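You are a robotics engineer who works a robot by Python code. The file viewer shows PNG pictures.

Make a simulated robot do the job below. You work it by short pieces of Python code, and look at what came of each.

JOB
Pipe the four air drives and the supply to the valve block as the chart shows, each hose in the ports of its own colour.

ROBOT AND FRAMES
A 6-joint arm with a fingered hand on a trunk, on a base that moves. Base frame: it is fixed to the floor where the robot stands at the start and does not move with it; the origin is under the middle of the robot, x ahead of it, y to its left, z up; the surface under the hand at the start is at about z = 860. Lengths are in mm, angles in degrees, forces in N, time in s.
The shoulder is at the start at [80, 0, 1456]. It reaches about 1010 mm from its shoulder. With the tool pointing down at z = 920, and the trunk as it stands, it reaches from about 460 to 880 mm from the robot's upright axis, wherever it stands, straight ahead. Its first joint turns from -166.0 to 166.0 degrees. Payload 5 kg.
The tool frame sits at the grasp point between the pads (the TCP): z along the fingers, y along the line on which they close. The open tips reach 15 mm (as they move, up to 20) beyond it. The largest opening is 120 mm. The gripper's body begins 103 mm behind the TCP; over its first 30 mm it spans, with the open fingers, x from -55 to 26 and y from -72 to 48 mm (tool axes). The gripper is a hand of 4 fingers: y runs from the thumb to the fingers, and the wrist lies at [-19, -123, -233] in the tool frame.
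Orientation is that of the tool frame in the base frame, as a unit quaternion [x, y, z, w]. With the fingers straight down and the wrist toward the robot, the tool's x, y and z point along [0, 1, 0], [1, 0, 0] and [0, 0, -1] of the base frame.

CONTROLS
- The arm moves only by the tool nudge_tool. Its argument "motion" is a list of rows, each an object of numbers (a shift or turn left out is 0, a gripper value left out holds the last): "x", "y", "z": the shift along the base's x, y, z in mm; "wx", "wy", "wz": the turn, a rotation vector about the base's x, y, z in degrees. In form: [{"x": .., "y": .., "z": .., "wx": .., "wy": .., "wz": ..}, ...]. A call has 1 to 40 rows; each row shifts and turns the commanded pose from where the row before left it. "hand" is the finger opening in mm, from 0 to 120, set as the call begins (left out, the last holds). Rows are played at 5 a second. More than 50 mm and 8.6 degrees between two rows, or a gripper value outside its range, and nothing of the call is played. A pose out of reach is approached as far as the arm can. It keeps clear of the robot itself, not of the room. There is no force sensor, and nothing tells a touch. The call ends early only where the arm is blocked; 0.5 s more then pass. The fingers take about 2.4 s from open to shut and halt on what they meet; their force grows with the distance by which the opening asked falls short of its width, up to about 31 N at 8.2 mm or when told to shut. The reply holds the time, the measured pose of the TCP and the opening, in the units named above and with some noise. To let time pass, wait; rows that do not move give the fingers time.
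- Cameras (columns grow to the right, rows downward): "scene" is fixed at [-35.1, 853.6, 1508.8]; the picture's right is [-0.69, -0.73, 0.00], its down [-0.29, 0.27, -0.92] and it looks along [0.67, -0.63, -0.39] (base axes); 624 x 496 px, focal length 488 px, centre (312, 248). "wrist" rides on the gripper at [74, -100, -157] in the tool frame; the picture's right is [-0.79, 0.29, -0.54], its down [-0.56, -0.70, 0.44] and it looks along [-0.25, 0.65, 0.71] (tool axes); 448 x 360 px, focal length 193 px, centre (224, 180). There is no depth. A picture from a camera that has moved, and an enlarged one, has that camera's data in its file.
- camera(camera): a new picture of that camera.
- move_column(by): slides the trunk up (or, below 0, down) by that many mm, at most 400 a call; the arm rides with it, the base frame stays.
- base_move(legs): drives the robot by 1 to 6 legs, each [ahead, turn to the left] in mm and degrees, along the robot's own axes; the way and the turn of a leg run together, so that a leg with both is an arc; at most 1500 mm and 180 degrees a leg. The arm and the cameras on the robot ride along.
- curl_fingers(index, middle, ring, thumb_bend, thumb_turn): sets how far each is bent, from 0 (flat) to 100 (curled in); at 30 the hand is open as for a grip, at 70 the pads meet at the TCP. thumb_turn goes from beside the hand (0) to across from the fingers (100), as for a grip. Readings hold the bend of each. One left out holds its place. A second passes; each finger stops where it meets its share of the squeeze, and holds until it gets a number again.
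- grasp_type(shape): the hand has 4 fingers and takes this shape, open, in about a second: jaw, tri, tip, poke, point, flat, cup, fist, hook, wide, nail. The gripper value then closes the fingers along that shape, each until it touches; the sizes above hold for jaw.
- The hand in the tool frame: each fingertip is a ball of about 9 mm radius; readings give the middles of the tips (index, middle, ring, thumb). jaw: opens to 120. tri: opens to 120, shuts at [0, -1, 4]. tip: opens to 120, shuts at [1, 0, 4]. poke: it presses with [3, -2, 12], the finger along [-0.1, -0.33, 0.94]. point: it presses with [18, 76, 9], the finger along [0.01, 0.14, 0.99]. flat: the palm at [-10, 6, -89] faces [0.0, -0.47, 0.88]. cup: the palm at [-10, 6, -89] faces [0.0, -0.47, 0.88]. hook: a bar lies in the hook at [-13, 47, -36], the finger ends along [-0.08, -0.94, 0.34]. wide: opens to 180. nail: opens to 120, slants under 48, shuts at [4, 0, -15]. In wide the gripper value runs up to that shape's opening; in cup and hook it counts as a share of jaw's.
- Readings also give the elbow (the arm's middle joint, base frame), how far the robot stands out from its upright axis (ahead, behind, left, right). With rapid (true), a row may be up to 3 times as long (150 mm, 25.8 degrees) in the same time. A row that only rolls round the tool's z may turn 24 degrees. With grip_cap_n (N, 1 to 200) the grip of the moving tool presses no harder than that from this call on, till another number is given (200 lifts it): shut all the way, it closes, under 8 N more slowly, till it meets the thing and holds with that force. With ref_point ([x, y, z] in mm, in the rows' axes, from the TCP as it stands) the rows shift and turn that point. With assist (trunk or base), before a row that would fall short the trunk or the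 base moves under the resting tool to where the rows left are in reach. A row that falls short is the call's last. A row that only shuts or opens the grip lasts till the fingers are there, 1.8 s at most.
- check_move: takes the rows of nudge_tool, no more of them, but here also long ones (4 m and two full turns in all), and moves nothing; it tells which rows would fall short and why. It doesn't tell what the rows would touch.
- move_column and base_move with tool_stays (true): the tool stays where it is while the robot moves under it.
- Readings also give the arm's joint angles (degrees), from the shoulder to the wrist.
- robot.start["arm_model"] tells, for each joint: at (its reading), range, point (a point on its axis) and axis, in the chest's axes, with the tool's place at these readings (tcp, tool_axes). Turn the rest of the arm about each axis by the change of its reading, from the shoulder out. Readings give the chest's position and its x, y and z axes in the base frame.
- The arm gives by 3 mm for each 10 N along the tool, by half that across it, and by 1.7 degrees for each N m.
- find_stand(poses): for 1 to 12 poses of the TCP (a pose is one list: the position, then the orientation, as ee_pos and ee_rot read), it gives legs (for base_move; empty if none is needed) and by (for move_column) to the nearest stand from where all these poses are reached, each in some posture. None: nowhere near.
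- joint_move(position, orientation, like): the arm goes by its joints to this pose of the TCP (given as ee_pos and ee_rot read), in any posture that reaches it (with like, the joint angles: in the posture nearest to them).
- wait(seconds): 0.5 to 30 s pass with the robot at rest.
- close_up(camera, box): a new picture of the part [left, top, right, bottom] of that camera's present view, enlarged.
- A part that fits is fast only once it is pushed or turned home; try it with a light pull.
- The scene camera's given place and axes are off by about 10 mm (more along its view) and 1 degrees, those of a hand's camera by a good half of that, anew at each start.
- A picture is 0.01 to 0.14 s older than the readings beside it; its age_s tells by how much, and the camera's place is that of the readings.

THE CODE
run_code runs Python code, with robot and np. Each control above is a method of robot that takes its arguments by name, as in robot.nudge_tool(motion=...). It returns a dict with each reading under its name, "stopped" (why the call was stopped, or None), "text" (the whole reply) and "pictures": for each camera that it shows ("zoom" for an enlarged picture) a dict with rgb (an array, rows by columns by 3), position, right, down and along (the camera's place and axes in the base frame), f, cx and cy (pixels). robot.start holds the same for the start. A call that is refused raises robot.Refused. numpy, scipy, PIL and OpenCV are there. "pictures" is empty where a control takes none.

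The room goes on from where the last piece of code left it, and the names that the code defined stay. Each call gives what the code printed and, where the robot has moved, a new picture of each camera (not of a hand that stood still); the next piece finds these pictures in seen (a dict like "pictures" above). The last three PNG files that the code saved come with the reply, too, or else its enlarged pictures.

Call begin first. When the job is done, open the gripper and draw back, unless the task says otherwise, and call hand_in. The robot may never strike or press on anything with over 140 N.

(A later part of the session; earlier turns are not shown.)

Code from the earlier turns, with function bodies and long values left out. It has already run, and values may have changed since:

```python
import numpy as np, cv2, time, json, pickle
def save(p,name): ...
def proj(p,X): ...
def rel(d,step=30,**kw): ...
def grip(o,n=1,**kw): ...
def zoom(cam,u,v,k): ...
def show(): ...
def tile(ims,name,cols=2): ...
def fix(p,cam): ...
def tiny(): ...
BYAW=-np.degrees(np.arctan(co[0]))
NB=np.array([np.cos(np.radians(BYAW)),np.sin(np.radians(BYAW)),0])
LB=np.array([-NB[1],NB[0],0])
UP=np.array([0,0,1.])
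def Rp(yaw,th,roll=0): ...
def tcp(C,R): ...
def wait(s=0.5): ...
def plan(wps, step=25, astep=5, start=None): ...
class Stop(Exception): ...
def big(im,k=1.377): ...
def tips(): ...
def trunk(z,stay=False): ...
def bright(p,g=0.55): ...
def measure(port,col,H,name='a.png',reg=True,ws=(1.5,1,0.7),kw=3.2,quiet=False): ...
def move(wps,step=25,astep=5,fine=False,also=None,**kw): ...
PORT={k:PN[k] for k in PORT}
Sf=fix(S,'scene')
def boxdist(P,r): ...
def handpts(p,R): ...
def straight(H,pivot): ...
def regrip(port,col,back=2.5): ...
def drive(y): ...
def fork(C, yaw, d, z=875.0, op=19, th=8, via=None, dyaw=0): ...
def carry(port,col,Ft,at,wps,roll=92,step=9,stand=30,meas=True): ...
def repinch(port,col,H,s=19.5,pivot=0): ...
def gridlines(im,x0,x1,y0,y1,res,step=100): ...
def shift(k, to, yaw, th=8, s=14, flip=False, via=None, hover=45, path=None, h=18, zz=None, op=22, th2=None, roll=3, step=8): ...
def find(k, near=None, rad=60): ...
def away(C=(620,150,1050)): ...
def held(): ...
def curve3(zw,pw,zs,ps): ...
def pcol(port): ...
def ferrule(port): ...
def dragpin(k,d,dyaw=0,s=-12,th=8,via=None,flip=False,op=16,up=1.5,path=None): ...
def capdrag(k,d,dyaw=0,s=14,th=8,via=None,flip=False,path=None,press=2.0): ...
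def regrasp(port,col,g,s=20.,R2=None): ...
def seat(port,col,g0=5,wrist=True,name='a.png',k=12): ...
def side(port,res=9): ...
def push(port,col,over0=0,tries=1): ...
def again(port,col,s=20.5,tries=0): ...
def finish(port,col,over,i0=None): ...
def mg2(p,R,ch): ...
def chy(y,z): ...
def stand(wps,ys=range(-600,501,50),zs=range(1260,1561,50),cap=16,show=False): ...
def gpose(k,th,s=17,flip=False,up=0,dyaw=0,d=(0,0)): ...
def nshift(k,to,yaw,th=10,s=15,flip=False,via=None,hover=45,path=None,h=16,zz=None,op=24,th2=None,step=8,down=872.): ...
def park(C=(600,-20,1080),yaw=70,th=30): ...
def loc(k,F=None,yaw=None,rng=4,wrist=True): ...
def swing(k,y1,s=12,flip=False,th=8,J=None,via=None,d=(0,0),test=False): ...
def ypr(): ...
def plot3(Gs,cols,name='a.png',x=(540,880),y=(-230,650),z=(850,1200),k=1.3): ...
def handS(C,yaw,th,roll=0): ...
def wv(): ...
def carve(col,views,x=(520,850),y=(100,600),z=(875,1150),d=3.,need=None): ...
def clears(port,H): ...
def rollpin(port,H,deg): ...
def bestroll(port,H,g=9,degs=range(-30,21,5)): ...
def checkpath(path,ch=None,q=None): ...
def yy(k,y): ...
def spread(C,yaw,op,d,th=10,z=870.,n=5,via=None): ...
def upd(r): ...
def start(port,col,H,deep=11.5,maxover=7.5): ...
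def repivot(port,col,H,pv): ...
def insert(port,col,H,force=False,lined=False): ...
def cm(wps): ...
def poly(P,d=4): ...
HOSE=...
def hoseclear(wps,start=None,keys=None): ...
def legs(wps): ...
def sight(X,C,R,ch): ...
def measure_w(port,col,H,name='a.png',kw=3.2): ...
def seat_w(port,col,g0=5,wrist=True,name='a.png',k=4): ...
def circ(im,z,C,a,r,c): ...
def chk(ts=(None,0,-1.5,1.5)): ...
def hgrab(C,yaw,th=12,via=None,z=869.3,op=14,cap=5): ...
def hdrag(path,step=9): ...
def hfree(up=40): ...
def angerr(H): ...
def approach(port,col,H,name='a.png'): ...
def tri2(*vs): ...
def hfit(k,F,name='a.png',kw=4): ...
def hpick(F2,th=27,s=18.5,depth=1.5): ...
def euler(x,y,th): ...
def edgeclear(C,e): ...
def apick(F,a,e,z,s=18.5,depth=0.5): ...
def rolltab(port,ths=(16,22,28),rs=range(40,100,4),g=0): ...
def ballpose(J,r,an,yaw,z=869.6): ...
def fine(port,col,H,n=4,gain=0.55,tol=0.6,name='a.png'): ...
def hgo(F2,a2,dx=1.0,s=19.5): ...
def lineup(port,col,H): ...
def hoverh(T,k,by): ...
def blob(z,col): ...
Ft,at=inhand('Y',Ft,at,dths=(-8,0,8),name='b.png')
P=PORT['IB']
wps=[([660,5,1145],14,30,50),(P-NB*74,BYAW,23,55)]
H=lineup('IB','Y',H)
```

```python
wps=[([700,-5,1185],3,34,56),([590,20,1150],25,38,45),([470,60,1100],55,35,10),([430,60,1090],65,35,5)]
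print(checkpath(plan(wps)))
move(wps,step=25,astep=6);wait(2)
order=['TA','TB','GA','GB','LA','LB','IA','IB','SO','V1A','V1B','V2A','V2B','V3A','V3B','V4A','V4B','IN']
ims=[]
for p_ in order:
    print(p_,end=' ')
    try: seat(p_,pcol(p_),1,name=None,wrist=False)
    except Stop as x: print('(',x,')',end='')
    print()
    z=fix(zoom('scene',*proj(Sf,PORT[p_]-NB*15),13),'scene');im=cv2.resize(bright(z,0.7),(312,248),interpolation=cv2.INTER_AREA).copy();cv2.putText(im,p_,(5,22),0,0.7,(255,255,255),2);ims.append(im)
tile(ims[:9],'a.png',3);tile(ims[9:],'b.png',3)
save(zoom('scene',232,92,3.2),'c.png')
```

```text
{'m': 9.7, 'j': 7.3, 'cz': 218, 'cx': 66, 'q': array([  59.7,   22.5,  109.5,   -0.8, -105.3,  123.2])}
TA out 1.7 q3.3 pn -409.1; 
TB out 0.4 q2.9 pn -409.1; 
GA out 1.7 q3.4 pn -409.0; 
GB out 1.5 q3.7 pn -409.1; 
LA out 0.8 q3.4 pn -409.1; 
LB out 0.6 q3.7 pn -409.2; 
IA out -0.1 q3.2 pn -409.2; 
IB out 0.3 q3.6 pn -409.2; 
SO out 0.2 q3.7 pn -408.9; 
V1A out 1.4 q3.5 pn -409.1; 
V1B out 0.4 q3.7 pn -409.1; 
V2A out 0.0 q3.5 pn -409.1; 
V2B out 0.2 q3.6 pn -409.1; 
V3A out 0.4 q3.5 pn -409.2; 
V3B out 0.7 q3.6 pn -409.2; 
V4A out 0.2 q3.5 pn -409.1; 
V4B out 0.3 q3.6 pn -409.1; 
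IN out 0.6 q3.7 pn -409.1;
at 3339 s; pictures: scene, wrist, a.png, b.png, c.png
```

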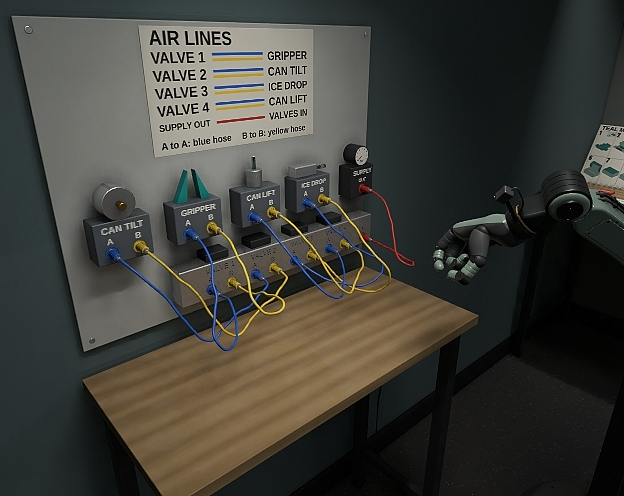

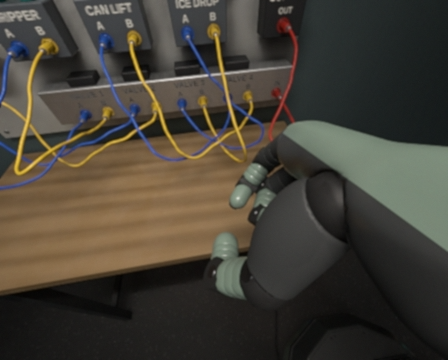

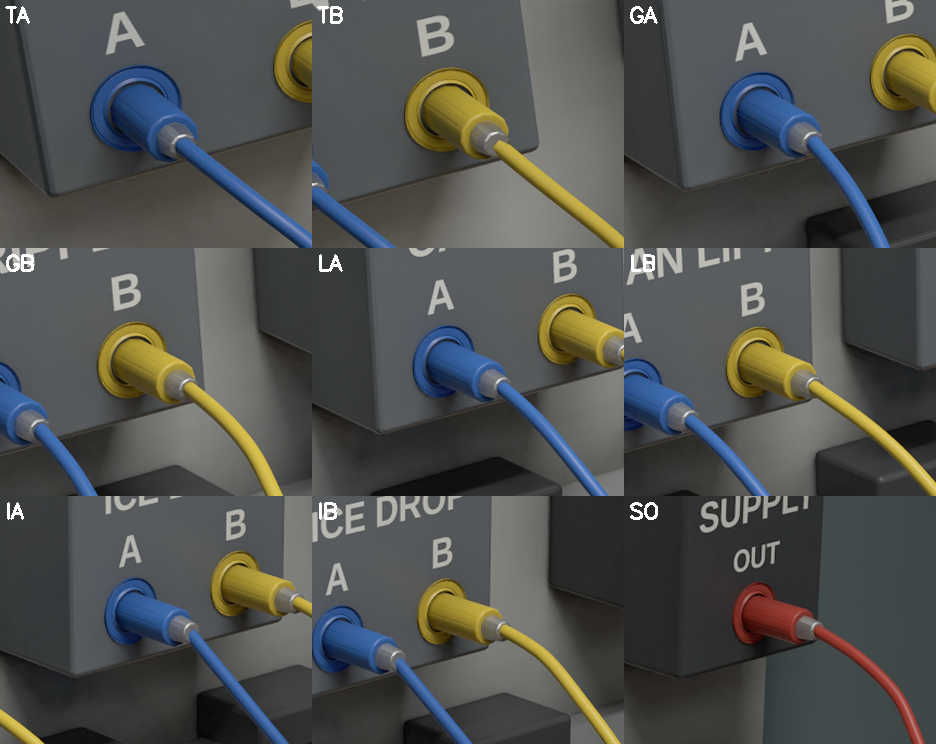

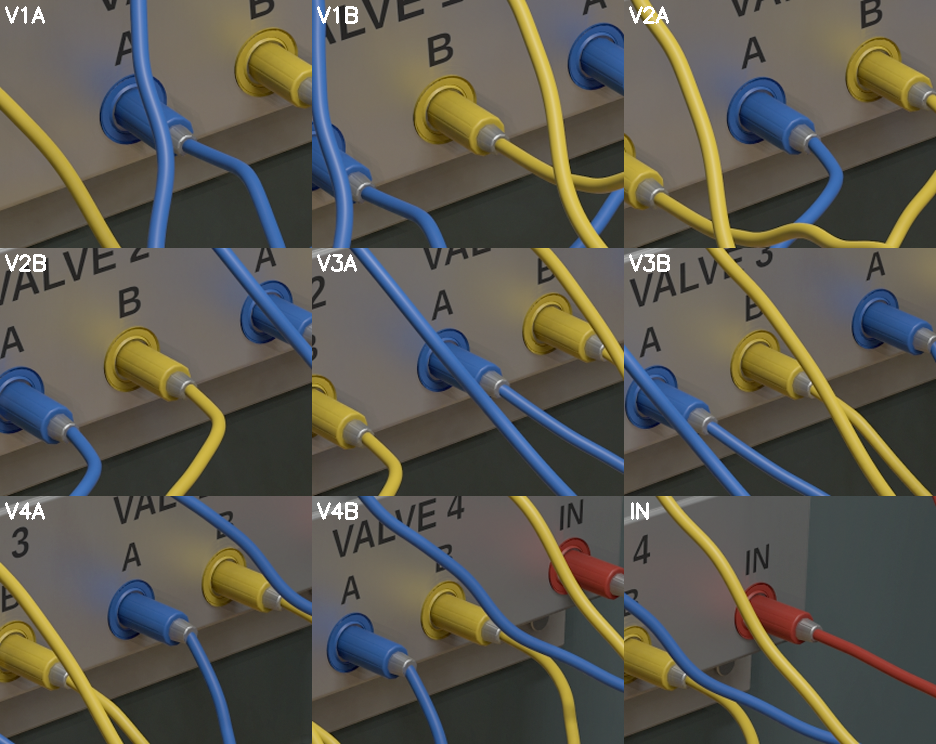

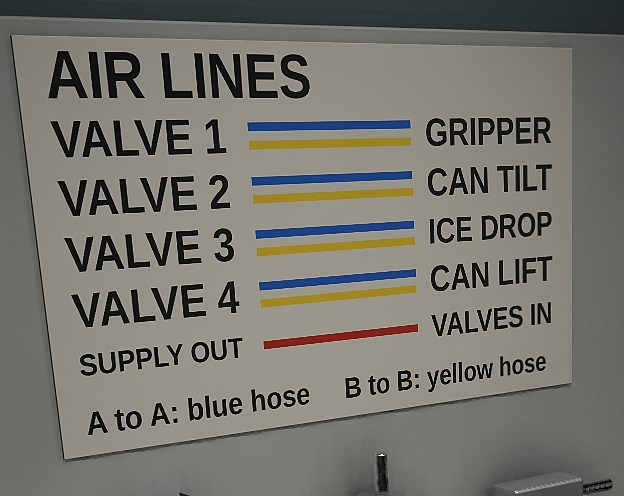

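```python
tiny()
def vpose(port,n=30,up=90,dl=0): return (PORT[port]-NB*n+UP*up+LB*dl,BYAW,22,70)
ws=[vpose('GB'),vpose('TB')]
print(stand(ws+[([720,250,1220],5,32,70)],zs=range(1360,1561,25),show=True))
print(stand([([520,150,1130],40,38,35),([640,220,1190],15,36,62)],zs=range(1360,1561,25),show=True))
for w in ws:
    R=Rp(*w[1:]);P_,r=handpts(tcp(w[0],R),R);print(boxdist(P_,r).min(),P_[:,2].min())
```

```text
[(-100, 1435, 3), (-50, 1560, 13), (0, 1560, 12), (50, 1560, 10), (100, 1560, 8), (150, 1560, 6), (200, 1560, 4), (250, 1560, 3), (300, 1560, 2), (350, 1560, 2), (500, 1560, 5)]
(-50, 1560, 13.4)
[(-550, 1385, 1), (-500, 1485, 18), (-450, 1560, 21), (-400, 1560, 22), (-350, 1560, 19), (-300, 1560, 18), (-250, 1560, 17), (-200, 1560, 16), (-150, 1560, 14), (-100, 1560, 12), (-50, 1560, 10), (0, 1560, 7), (50, 1560, 5), (100, 1560, 3), (150, 1560, 2), (-351, 1560, 20)]
(-352, 1560, 20.1)
22.490640726388534 1181.971559948666
17.162163852636663 1181.8892765440064
at 3339 s; pictures: t.png
```

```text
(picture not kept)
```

```python
move([([520,150,1130],40,38,35)],step=25,astep=6);trunk(1560,True)
move([([640,220,1190],15,36,62)],step=25,astep=6)
drive(-50)
wps=[([720,260,1220],5,32,70),vpose('GB')];legs(wps);print(checkpath(plan(wps)),cm(wps))
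move(wps,step=20,astep=5);wait()
ims=[side('GB'),side('GA'),side('LA'),side('V1B')]
wps=[vpose('TB',dl=-10)];legs(wps);print(checkpath(plan(wps)),cm(wps))
move(wps,step=20,astep=5);wait()
ims+=[side('TB'),side('TA'),side('GA'),side('V1A')]
tile(ims,'a.png',3)
```

```text
base [81.5, -42.4, 1557.3] 86.5 None
[ 720  260 1220] (5, 32, 70) {'Y1': 110, 'B2': 203, 'R': 253, 'Y4': 204, 'B1': 153, 'B3': 81, 'B4': 161}
[ 818.  328. 1225.] (np.float64(-1.7604767376933141), 22, 70) {'Y1': 41, 'B2': 191, 'R': 304, 'Y4': 166, 'B1': 78, 'B3': 61, 'B4': 160}
{'m': 10.5, 'j': 7.6, 'cz': 287, 'cx': 22, 'q': array([  76.4,   21.4,  109.7,   19.6, -104.5,  126.6])} every row is in reach
[ 822.  478. 1225.] (np.float64(-1.7604767376933141), 22, 70) {'Y1': 35, 'B2': 83, 'R': 370, 'Y4': 44, 'B1': 40, 'B3': 82, 'B4': 203}
{'m': 18.9, 'j': 4.9, 'cz': 308, 'cx': 17, 'q': array([ 60.6,  57.9,  44.9,  17.4, -75.2, 137.4])} every row is in reach
at 3360 s; pictures: scene, wrist, a.png
```

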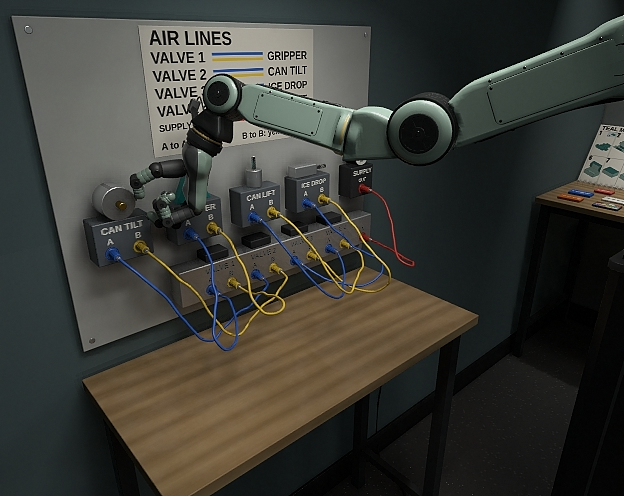

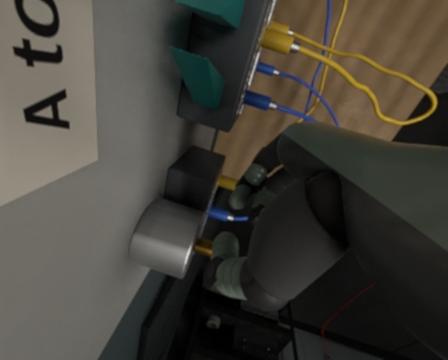

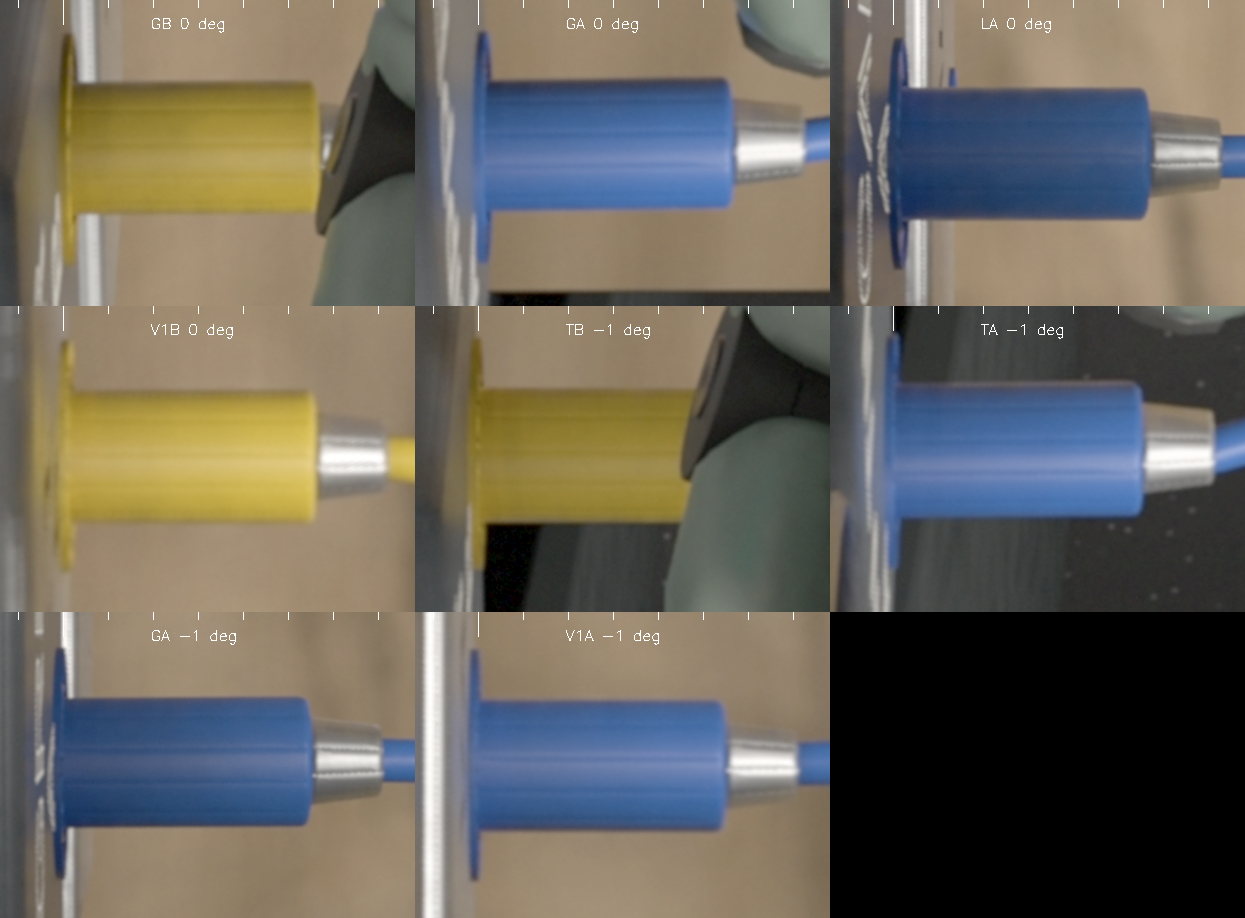

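```python
rel(-NB*70,step=15);wait()
wps=[([680,380,1230],8,36,68),([590,330,1190],20,42,50),([490,320,1120],45,40,15)]
legs(wps);print(checkpath(plan(wps)),cm(wps))
move(wps,step=25,astep=6);wait(1)
W=wv();w1=fix(zoom('wrist',*proj(W,[760,380,1040]),1.7),'wrist')
drive(-300)
wps=[([420,120,1110],62,38,5)];print(checkpath(plan(wps)),cm(wps));move(wps,step=25,astep=6)
grip(100,4);wait(2)
W=wv();w2=fix(zoom('wrist',*proj(W,[760,60,1040]),1.7),'wrist')
tile([bright(zoom('scene',195,283,2.8),0.8),big(bright(w1,0.8))],'a.png')
tile([bright(zoom('scene',332,240,3.4),0.8),big(bright(w2,0.8))],'b.png')
show()
```

```text
[ 680  380 1230] (8, 36, 68) {'Y1': 90, 'B2': 103, 'R': 392, 'Y4': 86, 'B1': 73, 'B3': 164, 'B4': 279}
[ 590  330 1190] (20, 42, 50) {'Y1': 102, 'B2': 195, 'R': 336, 'Y4': 180, 'B1': 117, 'B3': 160, 'B4': 278}
[ 490  320 1120] (45, 40, 15) {'Y1': 100, 'B2': 250, 'R': 321, 'Y4': 234, 'B1': 177, 'B3': 167, 'B4': 283}
{'m': 11.5, 'j': 7.6, 'cz': 239, 'cx': 99, 'q': array([  55.2,   14.7,  118.3,   -5. , -103.5,  126.8])} every row is in reach
base [67.2, -301.0, 1556.1] 87.1 None
{'m': 23.5, 'j': 6.0, 'cz': 238, 'cx': 328, 'q': array([ 30.7,  -4.7, 123.5, -32. , -82.9,  95.3])} every row is in reach
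pos [423.0, 123.7, 1097.6] rot [0.831, 0.453, 0.263, -0.189] open 102.7 J [30.4, -4.6, 0.0, 123.7, -32.4, -83.5, 95.3] t 3380.8
at 3381 s; pictures: scene, wrist, a.png, b.png
```

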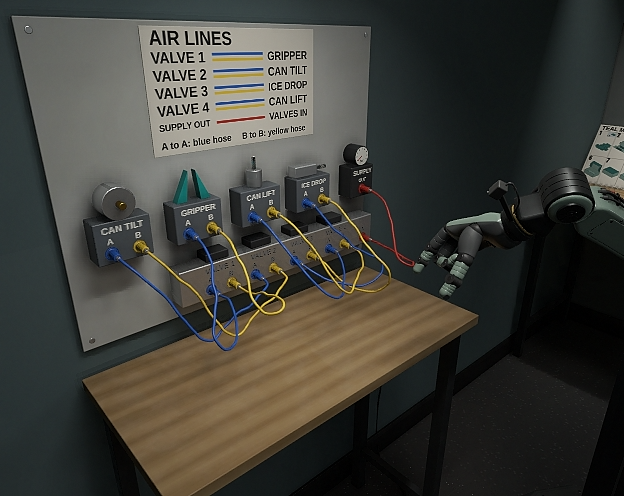

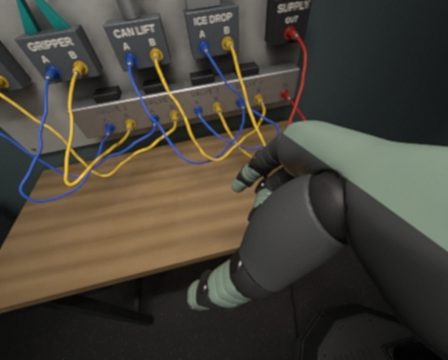

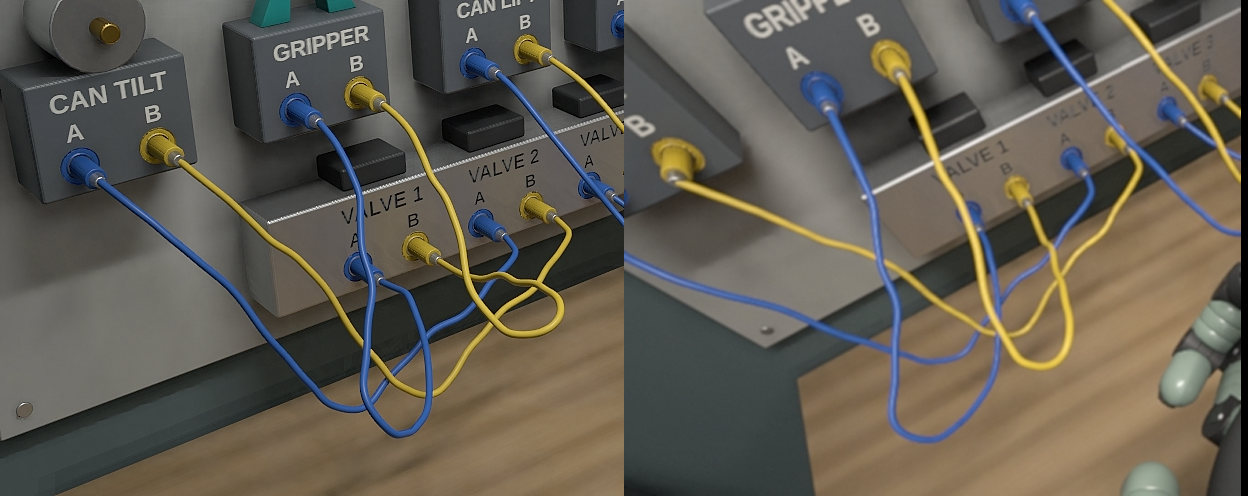

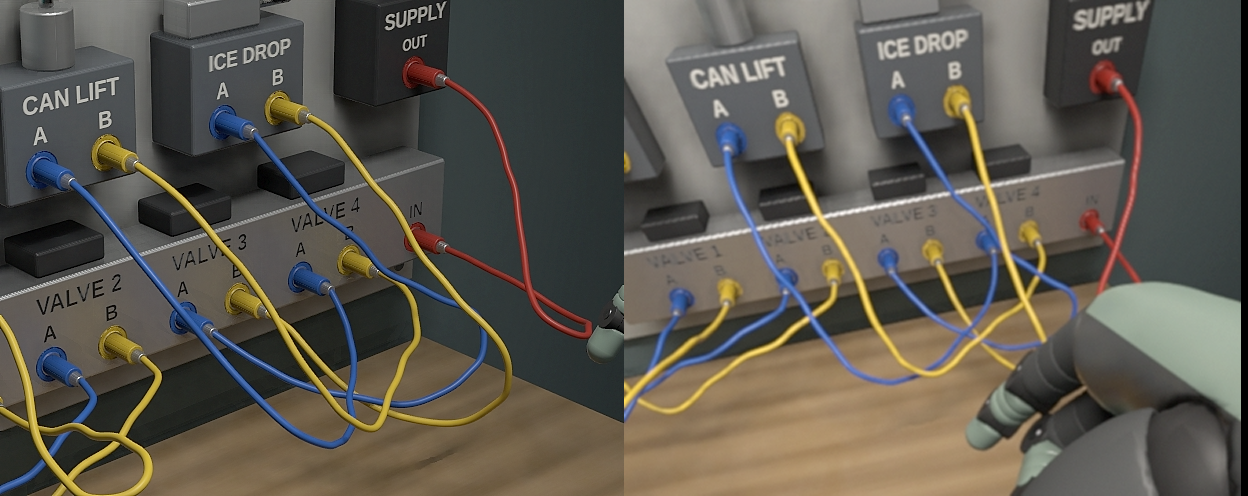

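```python
wps=[([350,190,1090],80,36,0)];t=cm(wps);print(t)
if t.startswith('every'): move(wps,step=25,astep=6)
wait(3);show()
for p_ in order:
    try: print(p_,end=' ');seat(p_,pcol(p_),1,name=None,wrist=False)
    except Stop as x: print('(',x,')',end='')
tiny()
```

```text
every row is in reach
pos [357.3, 195.8, 1072.8] rot [0.744, 0.594, 0.242, -0.189] open 102.7 J [20.8, -5.6, 0.0, 119.5, -31.7, -74.7, 88.8] t 3386.4
TA out 1.7 q3.3 pn -490.2; TB out 0.4 q2.9 pn -490.2; GA out 1.7 q3.4 pn -490.1; GB out 1.5 q3.7 pn -490.3; LA out 0.8 q3.4 pn -490.3; LB out 0.6 q3.7 pn -490.3; IA out 0.0 q3.2 pn -490.3; IB out 0.3 q3.6 pn -490.3; SO out 0.2 q3.7 pn -490.1; V1A out 1.3 q3.5 pn -490.2; V1B out 0.4 q3.7 pn -490.2; V2A out 0.1 q3.5 pn -490.3; V2B out 0.2 q3.6 pn -490.3; V3A out 0.3 q3.5 pn -490.3; V3B out 0.7 q3.6 pn -490.3; V4A out 0.3 q3.5 pn -490.3; V4B out 0.3 q3.6 pn -490.3; IN out 0.6 q3.7 pn -490.2;
at 3386 s; pictures: scene, wrist, t.png
```

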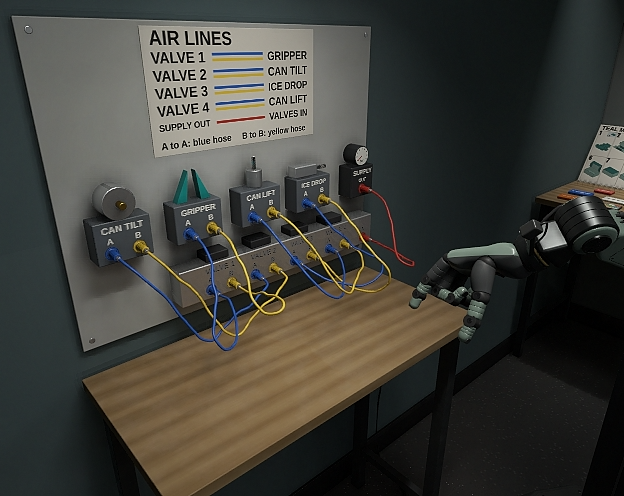

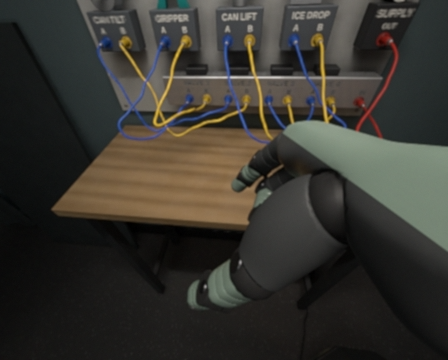

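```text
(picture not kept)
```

Request:
hand_in()

```text
Handed in.
```

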